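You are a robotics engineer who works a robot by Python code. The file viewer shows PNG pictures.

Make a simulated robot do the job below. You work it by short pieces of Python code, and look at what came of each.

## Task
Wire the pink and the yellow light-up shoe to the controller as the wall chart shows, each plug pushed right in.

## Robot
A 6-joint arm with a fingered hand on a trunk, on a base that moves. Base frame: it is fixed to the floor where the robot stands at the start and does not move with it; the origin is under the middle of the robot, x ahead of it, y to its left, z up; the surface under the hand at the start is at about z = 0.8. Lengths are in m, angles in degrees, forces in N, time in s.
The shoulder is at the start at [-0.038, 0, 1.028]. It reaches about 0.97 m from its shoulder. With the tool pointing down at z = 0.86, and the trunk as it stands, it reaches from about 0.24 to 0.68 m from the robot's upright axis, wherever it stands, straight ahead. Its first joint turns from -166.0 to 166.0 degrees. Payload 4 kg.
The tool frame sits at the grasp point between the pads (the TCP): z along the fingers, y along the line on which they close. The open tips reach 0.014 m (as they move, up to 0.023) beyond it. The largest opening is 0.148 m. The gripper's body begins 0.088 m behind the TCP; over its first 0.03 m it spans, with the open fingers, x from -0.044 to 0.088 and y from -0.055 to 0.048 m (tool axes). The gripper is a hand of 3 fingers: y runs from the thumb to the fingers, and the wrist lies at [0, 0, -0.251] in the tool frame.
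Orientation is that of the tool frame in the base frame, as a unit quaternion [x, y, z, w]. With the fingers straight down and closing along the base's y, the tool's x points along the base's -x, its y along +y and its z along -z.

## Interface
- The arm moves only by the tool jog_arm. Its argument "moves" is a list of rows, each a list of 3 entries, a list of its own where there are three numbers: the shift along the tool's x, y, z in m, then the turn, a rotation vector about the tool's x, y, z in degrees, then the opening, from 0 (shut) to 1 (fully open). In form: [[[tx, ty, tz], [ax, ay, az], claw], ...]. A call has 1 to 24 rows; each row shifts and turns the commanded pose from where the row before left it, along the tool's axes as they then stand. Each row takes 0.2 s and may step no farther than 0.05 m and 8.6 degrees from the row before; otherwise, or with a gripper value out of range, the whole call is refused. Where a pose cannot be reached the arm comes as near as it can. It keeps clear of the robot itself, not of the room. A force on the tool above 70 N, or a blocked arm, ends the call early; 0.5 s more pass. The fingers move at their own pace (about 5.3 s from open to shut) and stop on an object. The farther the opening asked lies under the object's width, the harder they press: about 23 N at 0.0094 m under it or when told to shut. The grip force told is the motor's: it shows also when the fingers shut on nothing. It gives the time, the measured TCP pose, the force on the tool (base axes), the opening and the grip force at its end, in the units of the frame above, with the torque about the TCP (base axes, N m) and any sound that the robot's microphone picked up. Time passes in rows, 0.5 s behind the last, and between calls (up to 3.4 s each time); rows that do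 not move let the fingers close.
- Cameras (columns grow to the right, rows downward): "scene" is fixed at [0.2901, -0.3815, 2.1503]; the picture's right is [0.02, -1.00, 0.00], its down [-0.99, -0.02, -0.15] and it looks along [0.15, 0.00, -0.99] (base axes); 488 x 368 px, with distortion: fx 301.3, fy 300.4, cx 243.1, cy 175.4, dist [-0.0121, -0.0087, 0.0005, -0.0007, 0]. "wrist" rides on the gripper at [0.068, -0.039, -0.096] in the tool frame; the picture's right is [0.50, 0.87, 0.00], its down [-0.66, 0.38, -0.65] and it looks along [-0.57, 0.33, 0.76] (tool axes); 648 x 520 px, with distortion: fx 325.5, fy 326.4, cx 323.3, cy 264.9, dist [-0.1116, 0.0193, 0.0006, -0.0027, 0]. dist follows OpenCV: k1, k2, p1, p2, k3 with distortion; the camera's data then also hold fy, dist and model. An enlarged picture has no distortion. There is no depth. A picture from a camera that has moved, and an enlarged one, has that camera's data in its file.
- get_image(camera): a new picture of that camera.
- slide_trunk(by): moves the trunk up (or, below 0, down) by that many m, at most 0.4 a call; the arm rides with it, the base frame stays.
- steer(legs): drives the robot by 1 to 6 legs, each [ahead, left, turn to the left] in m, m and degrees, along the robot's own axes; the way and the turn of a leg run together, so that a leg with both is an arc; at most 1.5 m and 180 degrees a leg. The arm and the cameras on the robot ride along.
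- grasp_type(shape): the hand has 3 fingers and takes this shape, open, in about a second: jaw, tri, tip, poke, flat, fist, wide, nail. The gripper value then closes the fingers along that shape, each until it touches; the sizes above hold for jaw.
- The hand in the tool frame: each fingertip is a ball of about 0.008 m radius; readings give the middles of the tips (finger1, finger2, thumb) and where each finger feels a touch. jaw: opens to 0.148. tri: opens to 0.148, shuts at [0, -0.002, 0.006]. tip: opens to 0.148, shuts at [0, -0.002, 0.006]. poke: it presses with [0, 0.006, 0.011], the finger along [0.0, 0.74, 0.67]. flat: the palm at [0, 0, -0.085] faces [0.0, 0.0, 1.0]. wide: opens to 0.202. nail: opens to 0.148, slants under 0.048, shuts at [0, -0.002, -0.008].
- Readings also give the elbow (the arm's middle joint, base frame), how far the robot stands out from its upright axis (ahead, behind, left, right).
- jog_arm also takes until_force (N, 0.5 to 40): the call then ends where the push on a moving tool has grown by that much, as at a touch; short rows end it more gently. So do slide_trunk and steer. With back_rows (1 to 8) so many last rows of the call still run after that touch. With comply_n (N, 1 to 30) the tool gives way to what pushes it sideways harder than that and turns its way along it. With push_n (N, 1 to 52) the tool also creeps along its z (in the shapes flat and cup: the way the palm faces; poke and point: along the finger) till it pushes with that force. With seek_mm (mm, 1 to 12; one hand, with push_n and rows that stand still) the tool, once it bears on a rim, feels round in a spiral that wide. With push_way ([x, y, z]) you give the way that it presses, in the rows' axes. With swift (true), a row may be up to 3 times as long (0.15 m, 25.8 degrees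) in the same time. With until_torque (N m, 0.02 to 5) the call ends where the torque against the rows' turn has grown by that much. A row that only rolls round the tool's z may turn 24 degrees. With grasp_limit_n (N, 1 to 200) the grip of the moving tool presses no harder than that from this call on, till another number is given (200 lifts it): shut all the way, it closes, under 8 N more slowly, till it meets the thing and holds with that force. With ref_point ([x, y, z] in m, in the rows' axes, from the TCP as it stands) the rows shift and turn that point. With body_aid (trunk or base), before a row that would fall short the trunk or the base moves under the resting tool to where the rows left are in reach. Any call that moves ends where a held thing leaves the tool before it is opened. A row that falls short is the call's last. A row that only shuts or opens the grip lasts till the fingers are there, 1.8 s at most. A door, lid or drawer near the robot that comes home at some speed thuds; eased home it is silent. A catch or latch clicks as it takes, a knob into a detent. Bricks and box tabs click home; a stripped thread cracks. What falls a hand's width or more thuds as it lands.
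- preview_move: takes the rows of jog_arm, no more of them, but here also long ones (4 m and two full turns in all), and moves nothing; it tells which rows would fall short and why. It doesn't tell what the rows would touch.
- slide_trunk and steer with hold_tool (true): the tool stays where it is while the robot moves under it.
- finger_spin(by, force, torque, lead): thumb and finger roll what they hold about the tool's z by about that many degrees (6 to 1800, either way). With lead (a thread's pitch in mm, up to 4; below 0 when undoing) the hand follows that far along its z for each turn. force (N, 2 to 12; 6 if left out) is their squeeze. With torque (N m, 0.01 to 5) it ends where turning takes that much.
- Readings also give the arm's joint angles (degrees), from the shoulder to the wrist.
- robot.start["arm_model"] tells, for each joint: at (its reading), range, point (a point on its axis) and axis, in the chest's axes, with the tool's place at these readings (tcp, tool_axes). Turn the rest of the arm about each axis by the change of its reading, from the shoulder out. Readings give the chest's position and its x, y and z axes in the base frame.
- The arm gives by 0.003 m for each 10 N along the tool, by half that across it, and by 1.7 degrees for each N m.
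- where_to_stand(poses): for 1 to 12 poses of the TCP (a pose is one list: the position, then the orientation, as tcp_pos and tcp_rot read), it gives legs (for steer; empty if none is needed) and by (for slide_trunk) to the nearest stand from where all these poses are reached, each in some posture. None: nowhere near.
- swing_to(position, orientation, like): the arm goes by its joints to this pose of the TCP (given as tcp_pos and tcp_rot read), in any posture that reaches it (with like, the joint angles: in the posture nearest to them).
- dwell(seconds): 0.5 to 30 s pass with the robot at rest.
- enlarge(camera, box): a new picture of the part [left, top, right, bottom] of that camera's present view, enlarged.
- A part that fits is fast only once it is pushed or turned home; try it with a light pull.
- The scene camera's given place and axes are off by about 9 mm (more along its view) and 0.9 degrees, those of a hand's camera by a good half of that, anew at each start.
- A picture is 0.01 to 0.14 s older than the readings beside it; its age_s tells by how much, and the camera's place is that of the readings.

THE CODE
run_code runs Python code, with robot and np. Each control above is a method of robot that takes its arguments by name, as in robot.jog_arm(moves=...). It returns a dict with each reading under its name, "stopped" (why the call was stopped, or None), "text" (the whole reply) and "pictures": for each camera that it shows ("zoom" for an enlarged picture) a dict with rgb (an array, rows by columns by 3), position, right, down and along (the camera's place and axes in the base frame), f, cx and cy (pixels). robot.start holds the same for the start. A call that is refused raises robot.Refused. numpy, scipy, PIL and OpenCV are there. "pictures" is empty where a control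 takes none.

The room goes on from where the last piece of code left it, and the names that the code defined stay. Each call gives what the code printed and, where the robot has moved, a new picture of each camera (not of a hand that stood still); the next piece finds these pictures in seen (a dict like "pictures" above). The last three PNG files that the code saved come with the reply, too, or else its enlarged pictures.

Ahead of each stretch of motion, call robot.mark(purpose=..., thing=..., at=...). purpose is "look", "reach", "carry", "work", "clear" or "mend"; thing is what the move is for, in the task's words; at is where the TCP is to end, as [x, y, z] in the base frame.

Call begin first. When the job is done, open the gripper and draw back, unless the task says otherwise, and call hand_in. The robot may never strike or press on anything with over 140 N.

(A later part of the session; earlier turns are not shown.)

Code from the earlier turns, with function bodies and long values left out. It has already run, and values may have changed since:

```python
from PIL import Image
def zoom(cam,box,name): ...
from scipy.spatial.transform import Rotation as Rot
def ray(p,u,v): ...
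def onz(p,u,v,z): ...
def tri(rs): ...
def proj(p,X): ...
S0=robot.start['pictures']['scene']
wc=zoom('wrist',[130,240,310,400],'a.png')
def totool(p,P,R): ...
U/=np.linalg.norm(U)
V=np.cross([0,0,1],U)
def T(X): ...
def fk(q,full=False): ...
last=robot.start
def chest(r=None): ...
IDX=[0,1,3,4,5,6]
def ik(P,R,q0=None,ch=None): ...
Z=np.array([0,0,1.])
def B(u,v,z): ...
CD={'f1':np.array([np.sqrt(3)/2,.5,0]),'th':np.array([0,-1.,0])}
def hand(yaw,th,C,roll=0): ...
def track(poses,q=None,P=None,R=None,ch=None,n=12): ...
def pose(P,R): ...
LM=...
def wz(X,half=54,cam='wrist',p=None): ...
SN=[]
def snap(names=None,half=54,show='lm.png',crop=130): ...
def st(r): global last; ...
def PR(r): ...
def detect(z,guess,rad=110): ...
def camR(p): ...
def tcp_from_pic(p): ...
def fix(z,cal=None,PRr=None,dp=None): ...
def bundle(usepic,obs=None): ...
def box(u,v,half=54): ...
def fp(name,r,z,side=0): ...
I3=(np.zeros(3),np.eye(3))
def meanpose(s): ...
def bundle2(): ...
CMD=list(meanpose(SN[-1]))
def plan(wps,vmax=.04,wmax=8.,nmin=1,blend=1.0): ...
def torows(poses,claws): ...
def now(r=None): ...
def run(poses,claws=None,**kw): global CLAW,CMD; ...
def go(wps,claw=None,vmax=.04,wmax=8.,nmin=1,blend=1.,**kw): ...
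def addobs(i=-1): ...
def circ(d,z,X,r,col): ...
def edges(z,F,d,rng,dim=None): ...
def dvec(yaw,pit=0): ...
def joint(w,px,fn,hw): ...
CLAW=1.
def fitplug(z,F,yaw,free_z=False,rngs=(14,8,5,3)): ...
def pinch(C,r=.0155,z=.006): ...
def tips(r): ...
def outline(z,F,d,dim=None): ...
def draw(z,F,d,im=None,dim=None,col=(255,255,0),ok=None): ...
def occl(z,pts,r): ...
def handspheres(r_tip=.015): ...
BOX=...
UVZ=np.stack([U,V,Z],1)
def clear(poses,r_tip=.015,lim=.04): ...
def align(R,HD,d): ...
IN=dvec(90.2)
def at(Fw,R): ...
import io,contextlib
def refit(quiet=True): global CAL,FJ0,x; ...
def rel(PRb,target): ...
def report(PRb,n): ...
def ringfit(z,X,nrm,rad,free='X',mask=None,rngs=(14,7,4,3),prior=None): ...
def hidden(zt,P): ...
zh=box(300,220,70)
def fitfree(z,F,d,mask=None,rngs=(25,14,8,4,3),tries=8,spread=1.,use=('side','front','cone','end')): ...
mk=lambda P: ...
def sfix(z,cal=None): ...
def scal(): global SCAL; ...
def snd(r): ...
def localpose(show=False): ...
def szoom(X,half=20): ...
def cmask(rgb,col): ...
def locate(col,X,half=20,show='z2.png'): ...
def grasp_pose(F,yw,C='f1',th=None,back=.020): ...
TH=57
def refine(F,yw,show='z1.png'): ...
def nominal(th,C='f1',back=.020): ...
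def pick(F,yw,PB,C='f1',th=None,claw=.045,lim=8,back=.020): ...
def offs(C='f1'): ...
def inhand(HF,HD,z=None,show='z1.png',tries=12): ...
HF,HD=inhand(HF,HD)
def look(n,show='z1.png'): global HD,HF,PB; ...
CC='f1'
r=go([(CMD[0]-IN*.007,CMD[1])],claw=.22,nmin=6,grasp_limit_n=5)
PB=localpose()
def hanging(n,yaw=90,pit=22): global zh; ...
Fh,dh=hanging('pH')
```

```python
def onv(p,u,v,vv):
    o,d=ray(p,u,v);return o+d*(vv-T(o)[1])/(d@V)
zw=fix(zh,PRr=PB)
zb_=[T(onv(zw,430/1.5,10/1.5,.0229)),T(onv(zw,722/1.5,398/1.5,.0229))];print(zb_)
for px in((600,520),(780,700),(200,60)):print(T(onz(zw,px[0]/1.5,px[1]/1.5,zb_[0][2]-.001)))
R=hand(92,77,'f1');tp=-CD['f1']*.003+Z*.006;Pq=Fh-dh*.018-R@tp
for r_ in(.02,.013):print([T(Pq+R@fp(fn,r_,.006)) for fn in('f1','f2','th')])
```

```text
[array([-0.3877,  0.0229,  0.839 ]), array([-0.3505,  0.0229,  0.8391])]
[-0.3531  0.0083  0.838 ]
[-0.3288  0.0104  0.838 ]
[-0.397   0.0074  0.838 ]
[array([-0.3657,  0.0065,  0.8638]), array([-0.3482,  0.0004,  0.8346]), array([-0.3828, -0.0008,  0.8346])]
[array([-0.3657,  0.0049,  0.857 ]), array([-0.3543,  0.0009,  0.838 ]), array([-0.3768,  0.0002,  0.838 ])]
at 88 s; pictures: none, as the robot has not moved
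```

```python
wf=fix(seen['wrist'],PRr=PB);print(T(onz(wf,203.5,168,.8)),T(onz(zw,318/1.5,495/1.5,.8)),T(onz(zw,560/1.5,757/1.5,.8)))
def regrip(n,Fh,dh,R,back=.0205,e=.003):
    global HF,HD
    tp=-CD[CC]*e+Z*.006;tg=rel(PB,(Fh-dh*back-R@tp,R));ps=plan([tg],vmax=.008,wmax=5);clear(ps,.02)
    run(ps,list(np.linspace(CLAW,.125,len(ps))))
    r=run([tuple(CMD)]*4,.02,grasp_limit_n=4);tips(r);print(r['fingertips'])
    P,R_=now();HF,HD=inhand(R_.T@(Fh-P),R_.T@dh);offs(CC)
regrip('pH',Fh,dh,hand(92,77,'f1'))
```

```text
[-0.4053  0.0099  0.8   ] [-0.3526  0.011   0.8   ] [-0.3152  0.0107  0.8   ]
clear {'pbase': (-0.006, 7, 9), 'pheel': (0.0005, 0, 0), 'table': (0.0176, 7, 21)} 8
t 90.0 stop None T [-0.3644 -0.0073  0.8439] F [0.2 0.2 0. ] w 0.0179 ff 0.0 q [-20.5, 67.2, 0.0, 92.3, 45.4, -67.0, 47.4]
   off mm [-0.6 -1.1 -0.1] deg [-0.13  0.01  0.19]
t 91.3 stop None T [-0.3668 -0.0069  0.8459] F [-0.7  0.4  2.6] w 0.0103 ff 3.9 q [-20.6, 67.3, 0.0, 92.3, 45.3, -67.4, 47.5]
   off mm [-1.5 -1.7  1.1] deg [0.17 0.03 0.19]
   tips [array([-0.3657,  0.0014,  0.8569]), array([-0.3528, -0.0025,  0.8377]), array([-0.3767, -0.0038,  0.8378])]
   touch [(array([-0.3671,  0.0105,  0.8541]), array([ 0. , -1.3,  9.6])), (array([-0.3583, -0.0033,  0.8375]), array([ 2.5, -5. , -0.6])), (array([-0.3715, -0.0029,  0.8391]), array([-1.4,  5.2,  0.5]))]
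[[0.0113, 0.0074, 0.0058], [-0.0121, 0.0086, 0.006], [-0.0001, -0.0121, 0.0054]]
in hand: score 44.6 of 68 med 0.27 shift mm [ 1.5 -0.6 -2.2] turn 4.4 F [0.0096 0.0049 0.0211] d [0.5537 0.3063 0.7743]
   pinch above axis mm -3.3 behind front 22.6 | top finger above 11.9 behind 10.1 beta 39.3
at 91 s; pictures: scene, wrist, z1.png
```

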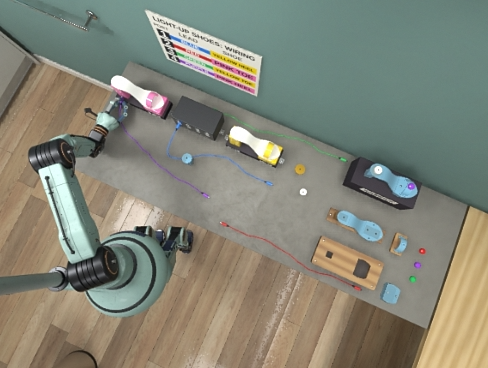

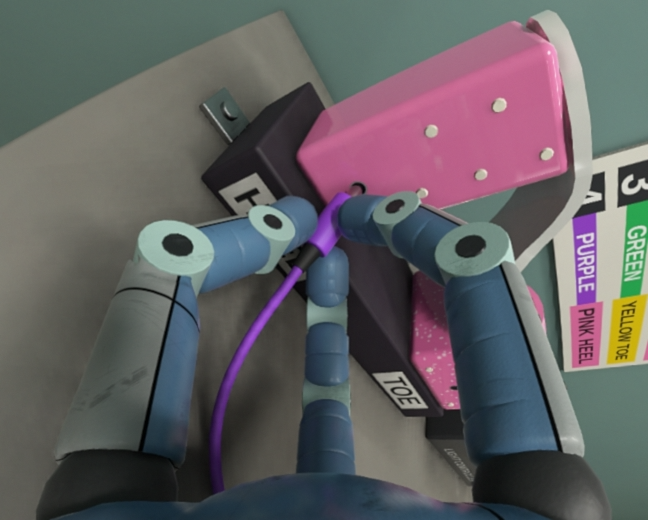

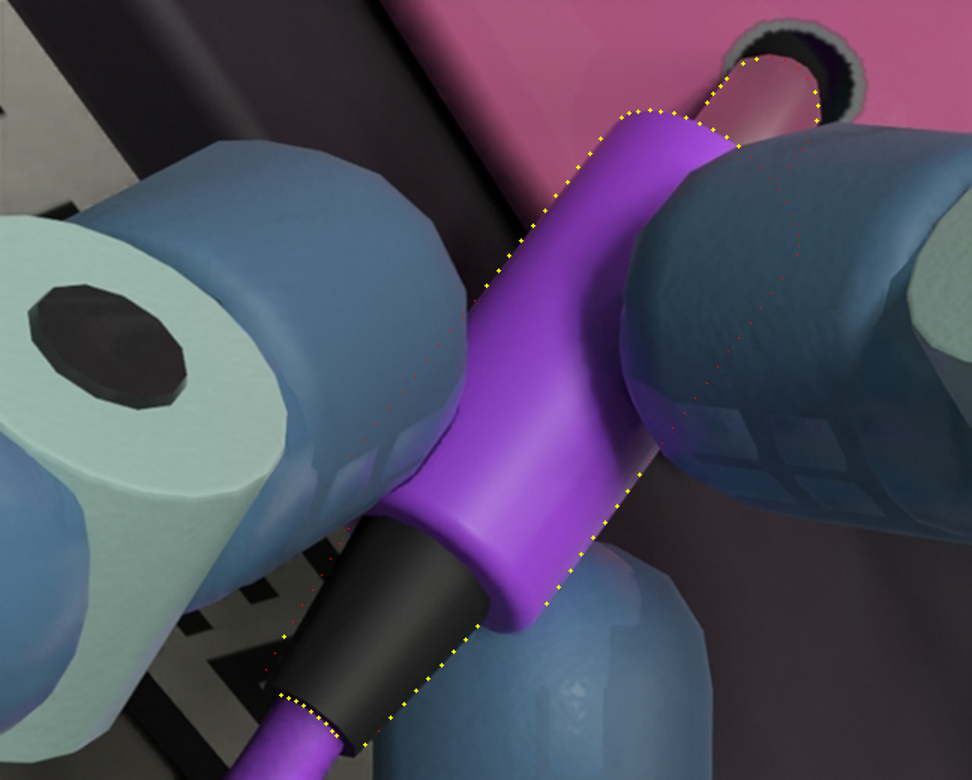

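```python
def level(n,Rgoal=None,pit=3.,rows=8):
    PBl=localpose();ball=HF+HD*.00695;off=PBl[0]+PBl[1]@ball-LM[n];print('ball',(off@UVZ*1000).round(1))
    bc=CMD[0]+CMD[1]@ball;Ri=align(PBl[1] if Rgoal is None else Rgoal,HD,dvec(90.2,pit));rv=Rot.from_matrix(Ri@PBl[1].T).as_rotvec();ps=[]
    sh=-np.clip(off@U,-.0015,.0015)*U+.001*V+.0016*Z;rows=max(rows,int(np.degrees(np.linalg.norm(rv))*1.57/8)+1)
    for s in (1-np.cos(np.linspace(0,np.pi,rows+1)[1:]))/2:
        Rs=Rot.from_rotvec(rv*s).as_matrix()@CMD[1];ps.append((bc+s*sh-Rs@ball,Rs))
    return ps
def pushhome(n,total=.0135,up=.001):
    P0,R0=CMD;k=int(round(total/.0015))
    r=run([(P0,R0)]+[(P0+(IN*total+Z*up)*(i+1)/k,R0) for i in range(k)],0.0,grasp_limit_n=12,until_force=20);snd(r);look(n);tips(r);return r
robot.mark(purpose='work',thing='push the purple plug into the pink heel',at=list(map(float,at(LM['pH'],hand(90,50,'f1'))[0])))
r=run(level('pH'));look('pH')
if abs((PB[0]+PB[1]@(HF+HD*.0097)-LM['pH'])@U)<.002 and abs((PB[0]+PB[1]@(HF+HD*.0097)-LM['pH'])@Z)<.0022:r=pushhome('pH')
```

```text
no landmark
ball [-0.7 -1.1 -1.9]
t 93.4 stop None T [-0.3666 -0.006   0.8585] F [-0.1 -0.2  2.1] w 0.0114 ff 3.7 q [-18.6, 55.3, 0.0, 93.2, 62.3, -38.9, 30.6]
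   off mm [-1.5 -0.9  1. ] deg [0.33 0.21 0.35]
in hand: score 43.8 of 69 med 0.31 shift mm [-0.1 -0.5 -0.8] turn 0.9 F [0.0094 0.0041 0.0204] d [0.553  0.2923 0.7802]
   pinch above axis mm -4.0 behind front 22.1 | top finger above 11.8 behind 9.4 beta 38.7
pin tip - socket mm [-0.6  1.9 -0.3] yaw 91.0 pitch 2.6
t 95.7 stop None T [-0.3664  0.0028  0.8617] F [ -0.6 -10.5   5.4] w 0.0111 ff 12.2 q [-17.9, 55.6, 0.0, 91.3, 63.8, -37.6, 28.0]
   off mm [-1.7 -5.4  2.7] deg [-0.01 -0.02  0.36]
   >> heard: snap
in hand: score 33.1 of 71 med 0.14 shift mm [-2.2  0.   0.9] turn 6.1 F [0.0088 0.0029 0.0205] d [0.632  0.2354 0.7384]
   pinch above axis mm -1.2 behind front 21.6 | top finger above 11.8 behind 11.2 beta 42.0
pin tip - socket mm [-2.5 10.9  2.1] yaw 96.2 pitch 5.6
   tips [array([-0.367 ,  0.0121,  0.8672]), array([-0.3543,  0.0022,  0.8531]), array([-0.3779,  0.0039,  0.8534])]
   touch [(array([-0.3668,  0.0182,  0.8611]), array([-1.2, -0.5,  8.6])), (array([-0.3602,  0.0022,  0.8533]), array([ 3.1, -5.1, -0.2])), (array([-0.372 ,  0.0043,  0.8535]), array([-2.6,  5.3,  0.3]))]
at 96 s; pictures: scene, wrist, z1.png
```

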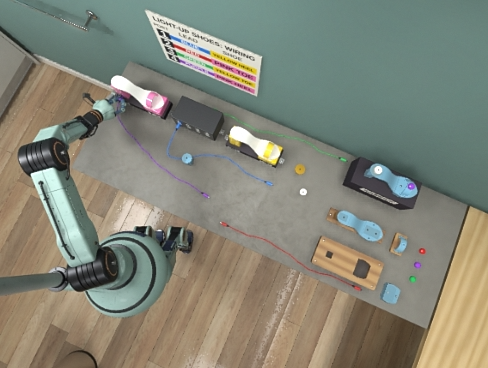

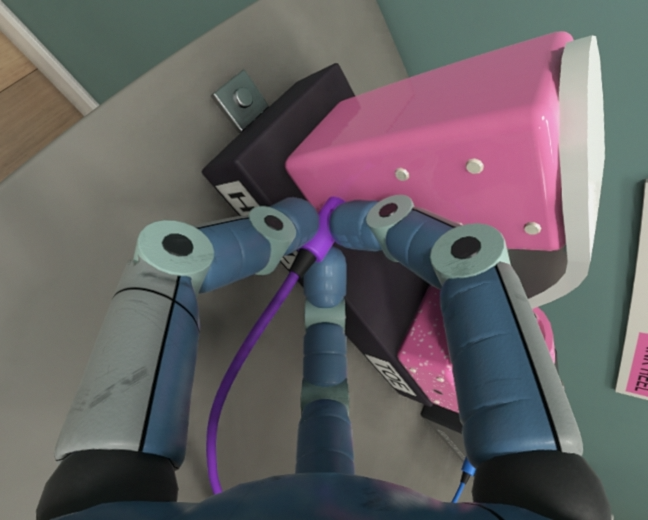

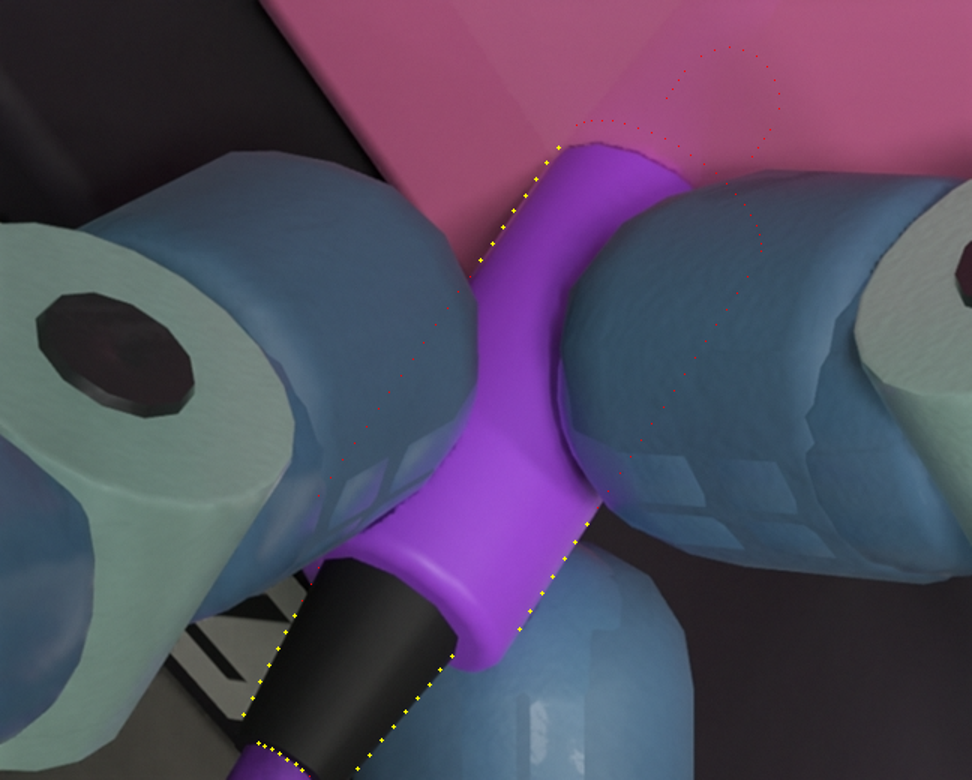

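```python
def finish(n,thing,pull=.008):
    r=run([(CMD[0]-IN*s*pull+Z*.001*s,CMD[1]) for s in(.4,.8,1,1)],grasp_limit_n=6);snd(r);tips(r)
    robot.mark(purpose='clear',thing=thing,at=list(map(float,CMD[0]-IN*.014+Z*.02)))
    run([(CMD[0],CMD[1]),(CMD[0]-IN*.001,CMD[1])],.125)
    up=CMD[1]@CD[CC];up=up-(up@IN)*IN;up/=np.linalg.norm(up)
    r=go([(CMD[0]-IN*.012+up*.018,CMD[1])],vmax=.012);Image.fromarray(box(310,215,60)['rgb']).save('z3.png')
finish('pH','purple plug in the pink heel')
F,yw=locate('purple',onz(sfix(S0),207,195,.806))
Pg,R=grasp_pose(F,yw);clear([(Pg,R)],.02)
for i,pxs in((6,[(432,100),(257,158)]),(7,[(415,98),(239,161)])):
    print([T(onv(fix(SN[i]['p'],PRr=meanpose(SN[i])),*px,.0106)) for px in pxs])
print([T(onv(fix(wc,PRr=meanpose(SN[0])),*px,.0108)) for px in((482,437),(201,268),(263,122))])
```

```text
t 96.9 stop None T [-0.3661  0.0005  0.8612] F [-1.8  2.7  2.7] w 0.0119 ff 6.4 q [-18.1, 55.3, 0.0, 92.0, 63.3, -38.2, 28.9]
   off mm [-0.9  0.5  1.1] deg [0.26 0.08 0.25]
   tips [array([-0.3665,  0.0112,  0.8676]), array([-0.3534,  0.0001,  0.8525]), array([-0.3773,  0.0014,  0.8523])]
   touch [(array([-0.3659,  0.0165,  0.8606]), array([-2.5, -0.8,  8.4])), (array([-0.3597,  0.    ,  0.853 ]), array([ 3.5, -5.3, -0.4])), (array([-0.3721,  0.0016,  0.8523]), array([-2.5,  4.6,  0.2]))]
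t 98.1 stop None T [-0.3659 -0.003   0.8594] F [ 0.8  0.1 -0.2] w 0.0181 ff 0.1 q [-18.3, 55.3, 0.0, 92.3, 63.3, -38.2, 29.0]
   off mm [-0.7 -2.  -0.1] deg [-0.04  0.02  0.39]
t 99.0 stop None T [-0.3652 -0.0138  0.8776] F [ 0.7 -0.9  0.3] w 0.0185 ff 0.1 q [-19.1, 52.2, 0.0, 95.5, 64.1, -38.6, 28.8]
   off mm [-0.5 -0.8  0.1] deg [-0.05 -0.03  0.38]
plug [ 0.1775 -0.2348  0.806  -8.6694] 0.7 65
clear {'heel': (0.0227, 0, 77), 'screw': (0.0296, 0, 120), 'table': (-0.0033, 0, 12)} 1
[array([-0.1002,  0.0106,  0.9036]), array([-0.1   ,  0.0106,  0.8048])]
[array([-0.1011,  0.0106,  0.9036]), array([-0.1012,  0.0106,  0.8045])]
[array([-0.0978,  0.0108,  0.9052]), array([0.0971, 0.0108, 0.9052]), array([0.098 , 0.0108, 0.804 ])]
at 99 s; pictures: scene, wrist, z3.png, z2.png
```

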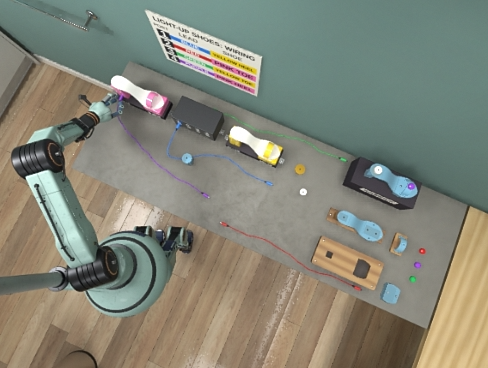

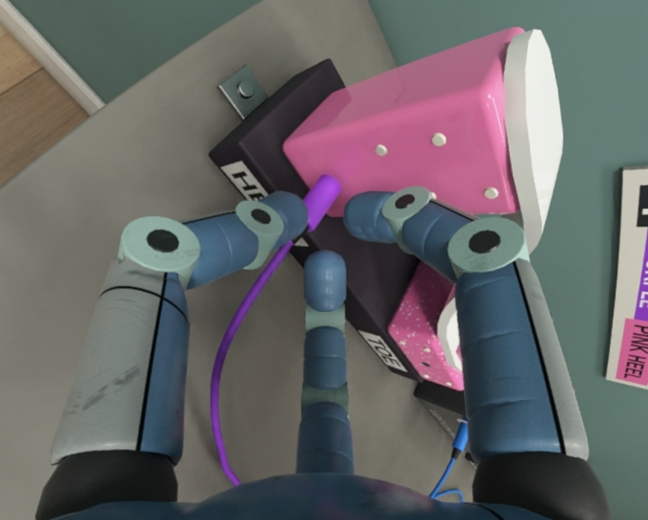

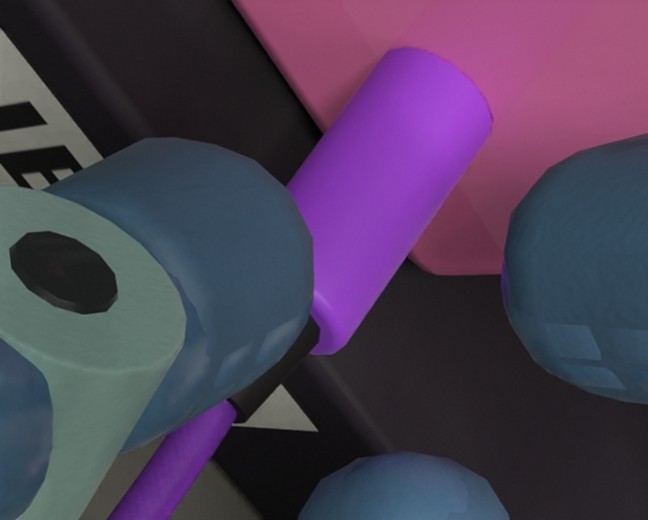

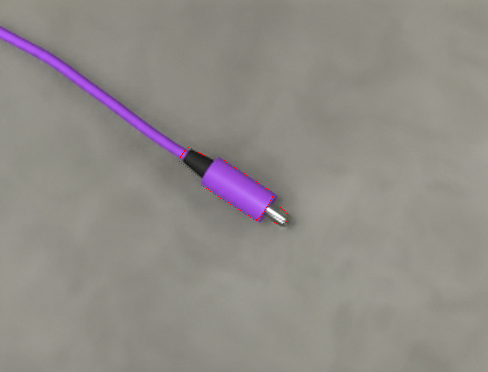

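```python
def joints(ps):
    q=np.array(last['joint angles']);qs=[];em=0
    for P,R in ps:q,e=ik(P,R,q);qs.append(q[IDX]);em=max(em,e)
    qs=np.array(qs);print('joints min',qs.min(0).round(0),'max',qs.max(0).round(0),'end',qs[-1].round(0),'step',np.abs(np.diff(qs,axis=0)).max().round(0),'err',round(em,4))
    return em<1e-3 and all(qs.min(0)>[-162,-80,4,-162,-113,-170]) and all(qs.max(0)<[162,116,146,162,113,170])
ps=plan([(B(-.34,-.09,.93),hand(80,50,'f1')),(B(.04,-.255,.93),hand(10,TH,'f1')),(Pg+.06*Z,R),(Pg+.012*Z,R)],vmax=.04);cl=clear(ps,.02)
if joints(ps) and min(cl['heel'][0],cl['screw'][0])>.018:
    robot.mark(purpose='reach',thing='free plug of the purple lead',at=list(map(float,Pg)))
    r=run(ps,.155);F,yw,PB=refine(F,yw)
```

```text
clear {'pbase': (0.032, 0, 18), 'pheel': (0.0126, 0, 3), 'heel': (0.0255, 20, 59), 'screw': (0.0354, 20, 120), 'table': (0.0087, 20, 12)} 21
joints min [-25.  35.  96.  66. -59.  26.] max [ 17.  54. 131. 110. -39.  55.] end [ 17.  54. 116. 108. -57.  55.] step 6.0 err 0.0
t 103.7 stop None T [ 0.1556 -0.2303  0.8305] F [-0.4  0.7  0.8] w 0.023 ff 0.0 q [16.5, 53.9, 0.0, 116.2, 108.4, -56.7, 54.3]
   off mm [-0.5  1.3  0.8] deg [-0.1  -0.02  0.2 ]
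refined [ 0.1798 -0.2342  0.806  -9.0609] score 58.2 of 66
at 104 s; pictures: scene, wrist, z1.png
```

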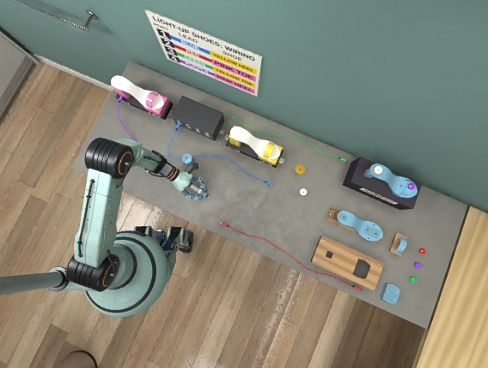

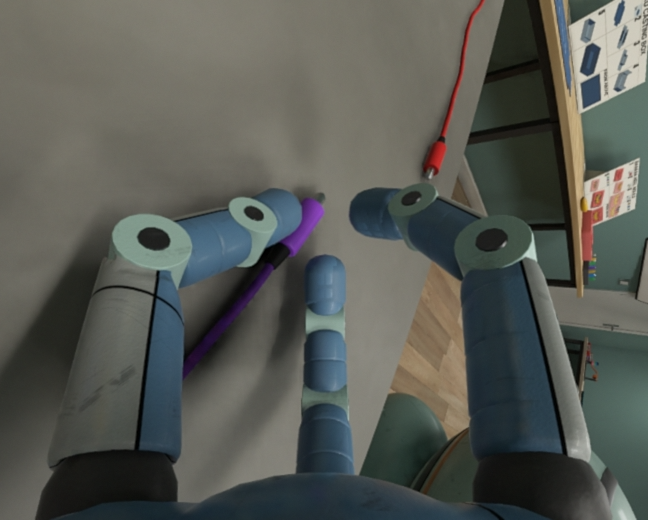

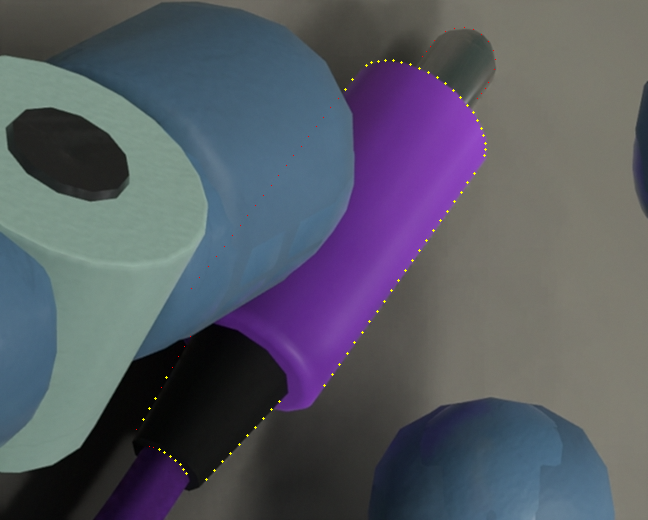

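```python
BOX['ctrl']=((-.1013,.0105,.8),(.099,.118,.906));BOX['pbase']=((-.41,.01,.8),(-.145,.1,.838));BOX['ybase']=((.15,.012,.8),(.41,.1,.838))
def pick(F,yw,PB,C='f1',th=None,claw=.045,lim=5,back=.020):
    Pg,R=rel(PB,grasp_pose(F,yw,C,th,back));h0=CMD[0][2]-Pg[2]
    r=run([(Pg+h*Z,R) for h in [h0*.6,h0*.35]+list(np.arange(.002,-.0051,-.0015))],.125,until_force=3)
    dn=list(map(float,CMD[1].T@-Z));P0,R0=CMD
    r=run([(P0,R0)]*2+[(P0-.0005*Z,R0)]+[(P0-.001*Z,R0)]*3,[.125]*2+[claw]*4,push_n=4,push_way=dn,grasp_limit_n=lim);tips(r);print(r['fingertips'])
    P,R_=now();return R_.T@(F-P),R_.T@dvec(yw)
HF,HD=pick(F,yw,PB,back=.0195)
COR=B(-.1013,.0107,.906)
robot.mark(purpose='carry',thing='purple plug to port 4',at=list(map(float,at(LM['p4'],hand(90,48,'f1'))[0])))
r=go([(CMD[0]+.025*Z-.004*U,CMD[1])],vmax=.008);tips(r)
HF,HD=inhand(HF,HD);offs()
if not r['stopped'] and r['finger_force']>1.5:
    Rc=align(hand(45,TH,'f1'),HD,dvec(45))
    ps=plan([at(B(.14,-.24,.92),hand(5,TH,'f1')),at(B(-.05,-.16,.955),hand(45,TH,'f1')),at(COR+dvec(45)*.02+Z*.04-V*.02,Rc),at(COR+dvec(45)*.02+Z*.018,Rc)],vmax=.03,wmax=7);cl=clear(ps)
    if joints(ps) and min(cl['heel'][0],cl['screw'][0])>.018:
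        r=run(ps);tips(r);HF,HD=inhand(HF,HD);offs();PB=localpose()
```

```text
t 105.4 stop stopped in row 6: the force on the tool changed by as much as was asked; the commanded pose now lies on the row's line, as far along as the tool got T [ 0.1605 -0.2306  0.8181] F [-1.6 -1.1  3.8] w 0.0174 ff 0.1 q [16.9, 55.7, 0.0, 115.1, 108.0, -56.4, 55.2]
   off mm [0.5 1.3 5.9] deg [-0.16  0.01  0.37]
t 108.1 stop None T [ 0.1594 -0.2317  0.8172] F [1.3 0.5 3.1] w 0.0085 ff 5.2 q [16.9, 55.9, 0.0, 115.0, 107.9, -56.4, 55.4]
   off mm [-0.9 -0.5 -0.1] deg [ 0.02 -0.03  0.02]
   tips [array([ 0.1644, -0.2328,  0.821 ]), array([ 0.1593, -0.2445,  0.809 ]), array([ 0.162 , -0.2211,  0.8088])]
   touch [None, (array([ 0.1605, -0.2384,  0.8076]), array([ 2.2, -5.9,  0.9])), (array([ 0.1629, -0.2266,  0.8063]), array([-3.7,  4. ,  2.8]))]
[[0.0048, 0.0035, 0.0025], [-0.0116, 0.0083, 0.0063], [-0.0004, -0.0124, 0.0056]]
t 109.6 stop None T [ 0.1557 -0.2308  0.8423] F [-0.8 -0.4  0. ] w 0.0098 ff 3.0 q [16.5, 52.1, 0.0, 116.9, 109.5, -57.0, 53.2]
   off mm [ 0.3  0.8 -0.5] deg [-0.02  0.11  0.01]
   tips [array([ 0.1635, -0.2309,  0.8467]), array([ 0.1547, -0.2429,  0.8322]), array([ 0.1589, -0.2193,  0.8327])]
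   touch [None, (array([ 0.1558, -0.2365,  0.8306]), array([ 2.1, -6.3,  0.9])), (array([ 0.1584, -0.2254,  0.8313]), array([-3.9,  4.8,  1.2]))]
in hand: score 40.8 of 62 med 0.26 shift mm [-1.5  0.8  1.5] turn 1.5 F [0.0006 0.0011 0.0249] d [0.4914 0.2637 0.8301]
   pinch above axis mm 3.6 behind front 20.0 | top finger above 17.7 behind 13.3 beta 33.9
clear {'ctrl': (0.0154, 19, 9), 'ptoe': (0.0053, 19, 23), 'heel': (0.0322, 0, 59), 'table': (0.0291, 0, 21)} 20
joints min [-11.  30.  97.  89. -58.  22.] max [ 16.  51. 135. 109. -54.  53.] end [ -4.  46.  97.  96. -54.  22.] step 6.0 err 0.0
t 114.0 stop None T [-0.1026  0.0115  0.9363] F [-0.2  0.5  0.5] w 0.0105 ff 2.9 q [-4.2, 46.0, 0.0, 97.1, 95.7, -53.9, 22.0]
   off mm [ 0.7  0.7 -0.7] deg [ 0.17 -0.3  -0.25]
   tips [array([-0.0965,  0.0153,  0.9399]), array([-0.0935,  0.0024,  0.9275]), array([-0.1092,  0.0207,  0.9272])]
   touch [None, (array([-0.0979,  0.0075,  0.9262]), array([ 2.6, -6.3,  1.1])), (array([-0.105 ,  0.0164,  0.9256]), array([-4.2,  4.5,  0.9]))]
in hand: score 43.1 of 66 med 0.25 shift mm [ 0.5 -0.2 -0.8] turn 2.1 F [0.0013 0.0015 0.0238] d [0.5009 0.2951 0.8136]
   pinch above axis mm 3.3 behind front 19.9 | top finger above 15.6 behind 13.4 beta 35.5
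no landmark
at 114 s; pictures: scene, wrist, z1.png
```

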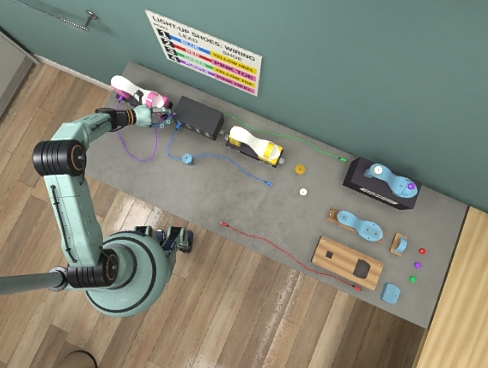

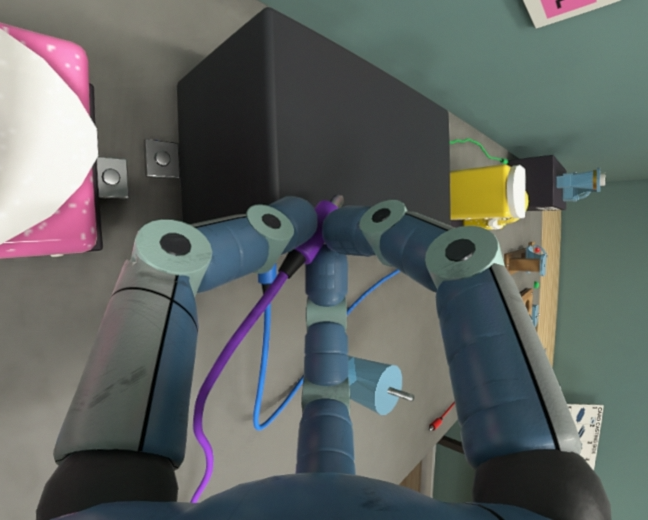

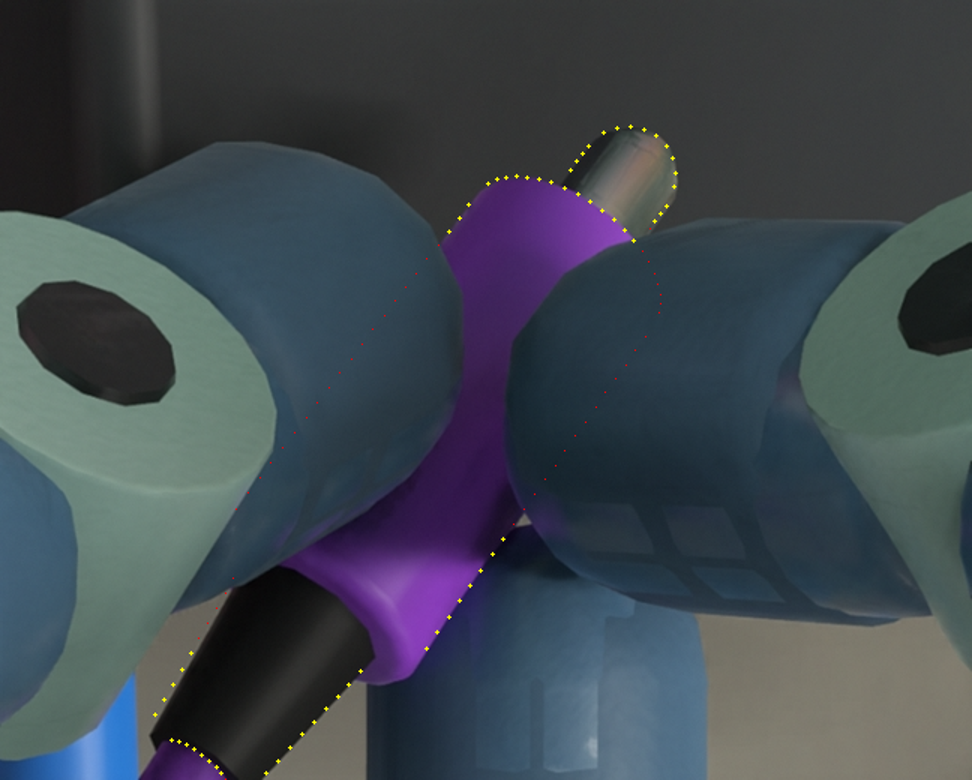

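```python
wf=fix(seen['wrist'],PRr=PB)
print([T(onz(wf,*px,.8)) for px in((177.5,84),(181,218))])
def onu(p,u,v,uu):
    o,d=ray(p,u,v);return o+d*(uu-T(o)[0])/(d@U)
print([T(onu(wf,*px,-.1005)) for px in((268,10),(276,195))],[T(onz(wf,*px,.906)) for px in((448,111),(451,225),(375,257))])
w5=fix(SN[5]['p'],PRr=meanpose(SN[5]));print([T(onv(w5,*px,v_)) for px,v_ in(((457,345),.01),((455,400),.012),((485,385),.04))])
print(T(PB[0]+PB[1]@(HF-HD*.0199)),PB[1]@HD@UVZ,T(PB[0]+PB[1]@fp('th',.05,-.041)))
```

```text
[array([-0.1002,  0.1201,  0.8   ]), array([-0.1016,  0.0288,  0.8   ])]
[array([-0.1005,  0.1185,  0.9032]), array([-0.1005,  0.0333,  0.9048])] [array([0.0901, 0.1188, 0.906 ]), array([0.0924, 0.0192, 0.906 ]), array([-0.0263, -0.0003,  0.906 ])]
[array([-0.2392,  0.01  ,  0.8772]), array([-0.2119,  0.012 ,  0.8857]), array([-0.2339,  0.04  ,  0.8881])]
[-0.1011  0.0115  0.9241] [0.7253 0.6876 0.0348] [-0.1668  0.0093  0.9381]
at 114 s; pictures: none, as the robot has not moved
```

```python
COR=B(-.101,.0107,.904);BOX['ptoe']=((-.26,.0097,.8),(-.155,.09,.888))
Rc=align(PB[1],HD,dvec(45,0));Pc,Rcc=rel(PB,at(COR+dvec(45)*.0193+Z*.006,Rc))
robot.mark(purpose='work',thing='seat the purple plug deeper between the fingers',at=list(map(float,Pc-.007*Z)))
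r=run([(Pc+h*Z,Rcc) for h in(.010,.006,.003,.0015,0,-.0015,-.003,-.0045,-.006)],until_force=7);tips(r);print(r['fingertips']);print((CMD[0]-Pc)[2])
HF,HD=inhand(HF+CMD[1].T@Z*.003,HD);offs()
```

```text
t 116.3 stop stopped in row 9: the force on the tool changed by as much as was asked; the commanded pose now lies on the row's line, as far along as the tool got T [-0.1038  0.0096  0.9211] F [-0.3 -0.1  3.4] w 0.0092 ff 6.0 q [-3.6, 46.5, 0.0, 97.9, 94.5, -50.8, 22.8]
   off mm [-0.5 -0.1  4.4] deg [ 0.24  0.08 -0.23]
   tips [array([-0.0989,  0.0137,  0.9243]), array([-0.0935,  0.0022,  0.9141]), array([-0.11  ,  0.0174,  0.9135])]
   touch [(array([-0.0976,  0.015 ,  0.918 ]), array([-3.5, -1.9,  5.2])), (array([-0.0992,  0.006 ,  0.9122]), array([ 1.3, -7. ,  0.1])), (array([-0.1059,  0.0141,  0.9107]), array([-4.3,  3.5,  2. ]))]
[[0.0051, 0.0032, 0.0033], [-0.0102, 0.0082, 0.0057], [0.0001, -0.0117, 0.0055]]
-0.001590196567185287
in hand: score 39.7 of 59 med 0.25 shift mm [-1.1 -0.2  1.5] turn 2.0 F [0.0029 0.0025 0.0232] d [0.5302 0.2947 0.795 ]
   pinch above axis mm 3.5 behind front 19.5 | top finger above 13.8 behind 14.4 beta 37.3
at 116 s; pictures: scene, wrist, z1.png
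```

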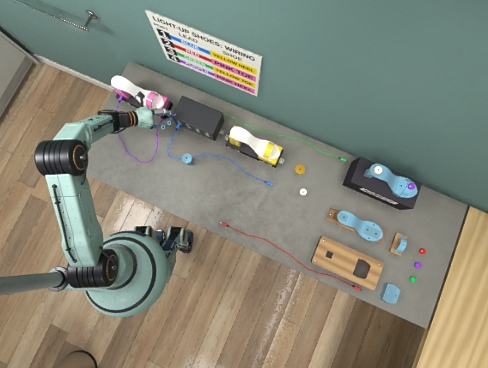

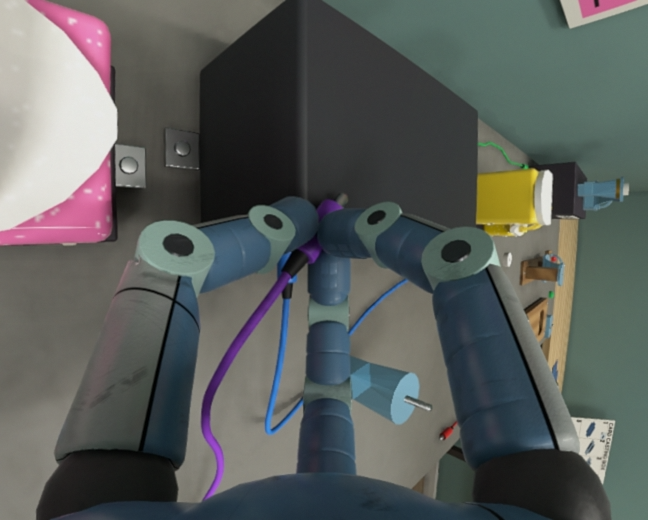

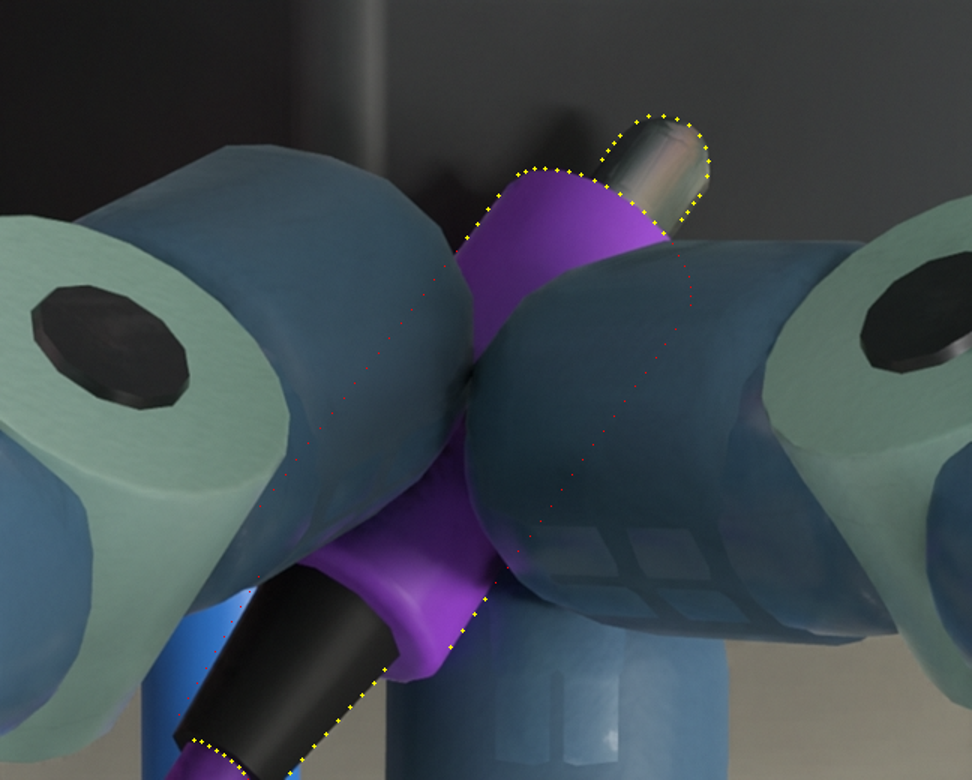

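```python
P0,R0=CMD;dn=list(map(float,R0.T@-Z))
r=run([(P0-Z*h,R0) for h in(.001,.0015,.0025,.0035,.004,.004)],[.045,.065,.09,.09,.09,.09],push_n=5,push_way=dn);tips(r);print(r['fingertips']);print((CMD[0]-Pc)[2])
HF,HD=inhand(HF+R0.T@(P0-CMD[0]),HD);offs()
```

```text
t 118.0 stop None T [-0.1022  0.0092  0.9176] F [-0.5 -0.   4.1] w 0.0141 ff 0.1 q [-3.6, 46.9, 0.0, 97.9, 94.2, -50.7, 23.3]
   off mm [1.6 0.4 1. ] deg [0.06 0.05 0.08]
   tips [array([-0.096 ,  0.0155,  0.924 ]), array([-0.0923,  0.0002,  0.9111]), array([-0.1102,  0.0197,  0.9084])]
   touch [(array([-0.0933,  0.0181,  0.9167]), array([-3.3, -1.8,  7.3])), (array([-0.097 ,  0.0051,  0.9099]), array([ 2.6, -6.3,  0.8])), (array([-0.1057,  0.0147,  0.9084]), array([-3.5,  5.7, -0.4]))]
[[0.008, 0.0048, 0.0033], [-0.0119, 0.0088, 0.0041], [-0.0001, -0.0148, 0.0068]]
-0.004582421226466238
in hand: score 44.6 of 74 med 0.27 shift mm [0.7 1.4 1.4] turn 2.4 F [0.0052 0.0032 0.022 ] d [0.5198 0.2588 0.8141]
   pinch above axis mm -0.8 behind front 20.9 | top finger above 13.5 behind 13.4 beta 35.4
at 118 s; pictures: scene, wrist, z1.png
```

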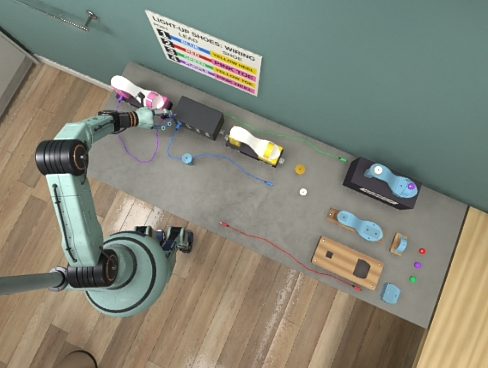

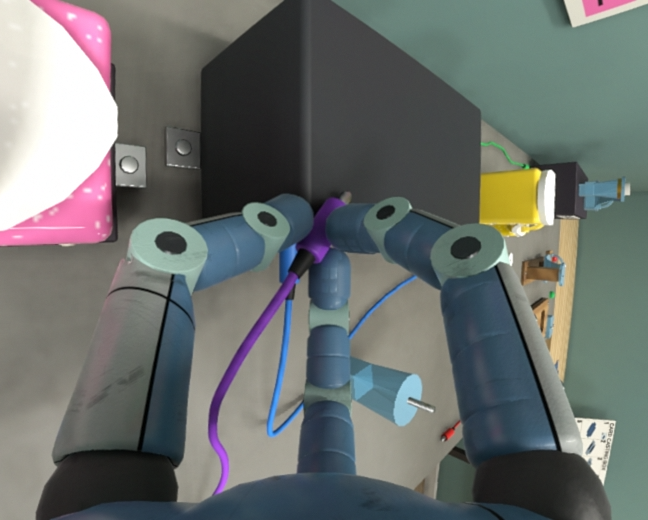

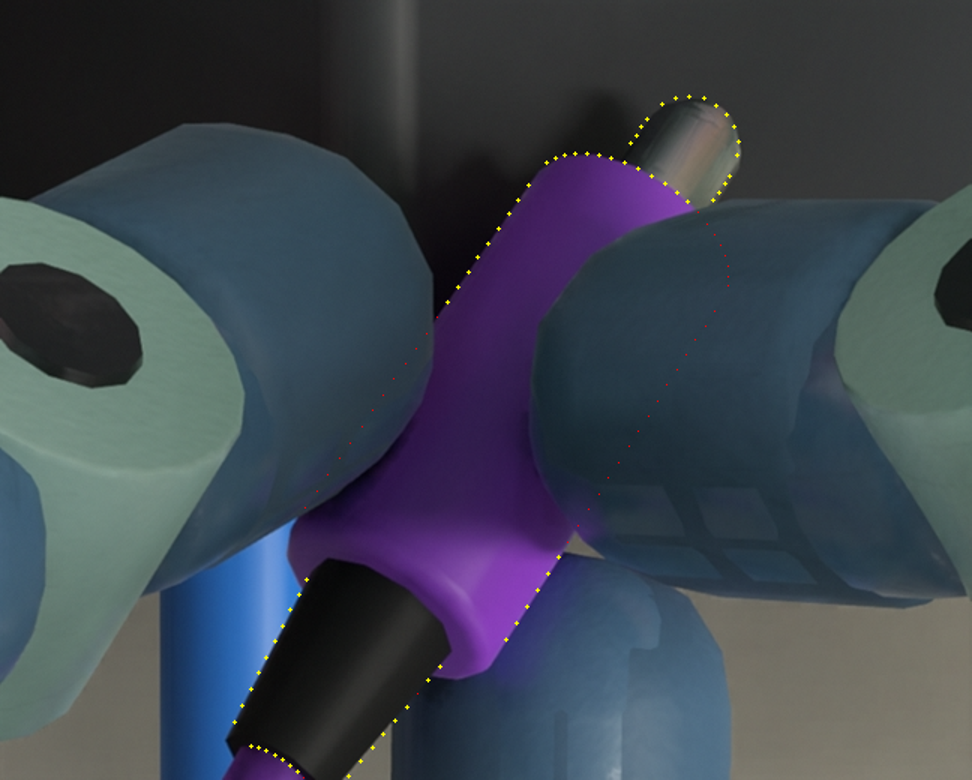

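```python
P0,R0=CMD
r=run([(P0-Z*h,R0) for h in(.001,.002,.0025,.0025)],.12,push_n=4,push_way=dn);tips(r)
r=run([tuple(CMD)]*4,.02,grasp_limit_n=4);tips(r);print(r['fingertips']);print((CMD[0]-Pc)[2])
HF,HD=inhand(HF+R0.T@(P0-now()[0]),HD);offs()
```

```text
t 119.2 stop None T [-0.1024  0.009   0.9174] F [-0.8 -0.9  4.3] w 0.0173 ff 0.0 q [-3.6, 47.0, 0.0, 97.9, 94.0, -50.7, 23.5]
   off mm [-0.2 -0.9  1. ] deg [ 0.03 -0.02 -0.03]
   tips [array([-0.0963,  0.0152,  0.9231]), array([-0.0922, -0.0007,  0.9079]), array([-0.113 ,  0.0193,  0.9066])]
   touch [(array([-0.0922,  0.0179,  0.9161]), array([-3.1, -0.5,  8. ])), None, None]
t 120.5 stop None T [-0.101   0.0098  0.9155] F [-0.2 -0.4  1.3] w 0.0117 ff 3.4 q [-3.5, 47.1, 0.0, 97.8, 94.1, -50.6, 23.5]
   off mm [ 0.9  0.9 -1.1] deg [-0.12  0.12 -0.02]
   tips [array([-0.0924,  0.0185,  0.9246]), array([-0.0921,  0.0025,  0.9067]), array([-0.1073,  0.0182,  0.9071])]
   touch [(array([-0.0923,  0.0183,  0.9165]), array([-5.8, -3. ,  4.7])), (array([-0.0966,  0.0054,  0.9085]), array([ 3.4, -4.1, -1.9])), (array([-0.103 ,  0.0149,  0.9095]), array([-0.6,  5.8, -0.9]))]
[[0.0124, 0.0072, 0.0047], [-0.0116, 0.0067, 0.0061], [-0.0002, -0.0119, 0.0064]]
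-0.006099754624704801
in hand: score 54.2 of 76 med 0.38 shift mm [1.5 1.5 2.1] turn 3.2 F [0.0086 0.004  0.0224] d [0.5259 0.2046 0.8255]
   pinch above axis mm -4.1 behind front 22.4 | top finger above 13.9 behind 12.0 beta 34.0
at 121 s; pictures: scene, wrist, z1.png
```

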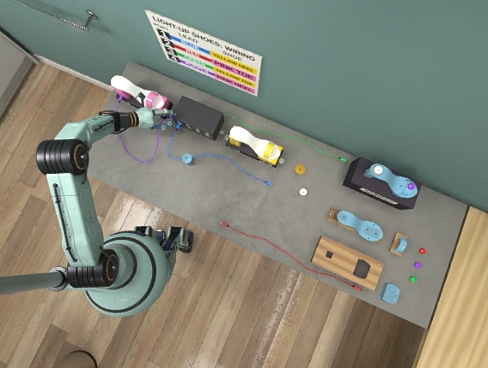

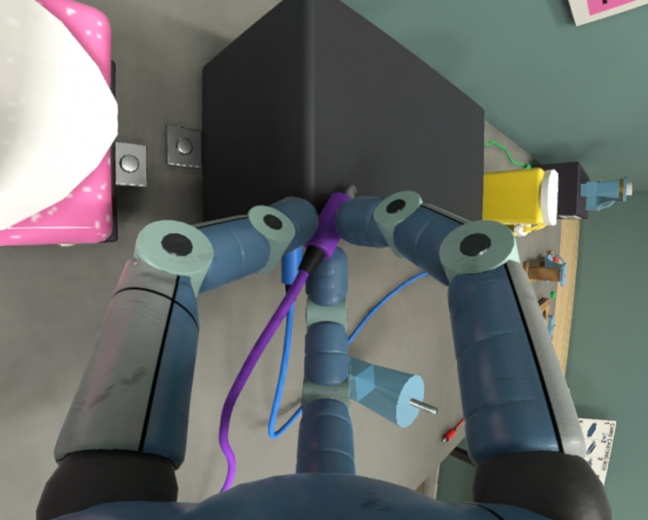

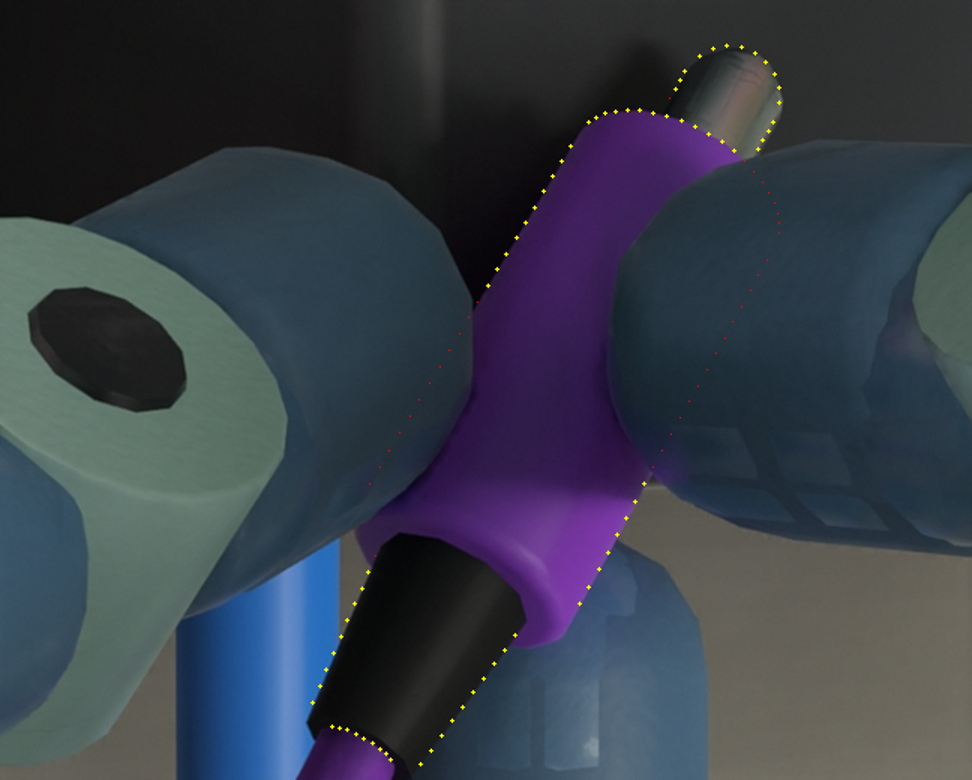

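```python
robot.mark(purpose='carry',thing='purple plug to port 4',at=list(map(float,at(LM['p4'],hand(90,48,'f1'))[0])))
r=go([(CMD[0]+.02*Z,CMD[1]),(CMD[0]+.03*Z-.03*V,CMD[1])],vmax=.01);tips(r);print(r['fingertips'])
HF,HD=inhand(HF,HD);offs()
```

```text
t 122.6 stop None T [-0.1017 -0.0207  0.9448] F [-0.4 -0.6 -0.2] w 0.0117 ff 3.0 q [-5.0, 41.1, 0.0, 104.8, 94.5, -51.4, 24.8]
   off mm [ 0.9  0.6 -1.9] deg [-0.09  0.12 -0.01]
   tips [array([-0.0924, -0.0118,  0.9538]), array([-0.0921, -0.0278,  0.9358]), array([-0.1072, -0.0121,  0.9362])]
   touch [(array([-0.0926, -0.0118,  0.9457]), array([-5.7, -3.3,  4.6])), (array([-0.096 , -0.0241,  0.9388]), array([ 4.7, -3.5, -1.8])), (array([-0.1035, -0.0159,  0.9393]), array([-0.5,  5.8, -1.9]))]
[[0.0124, 0.0072, 0.0047], [-0.0116, 0.0067, 0.0061], [-0.0002, -0.0119, 0.0064]]
in hand: score 50.9 of 75 med 0.25 shift mm [ 0.  -0.  -0.1] turn 1.1 F [0.0083 0.0041 0.0225] d [0.5099 0.2122 0.8337]
   pinch above axis mm -4.2 behind front 22.2 | top finger above 14.0 behind 12.1 beta 33.3
at 123 s; pictures: scene, wrist, z1.png
```

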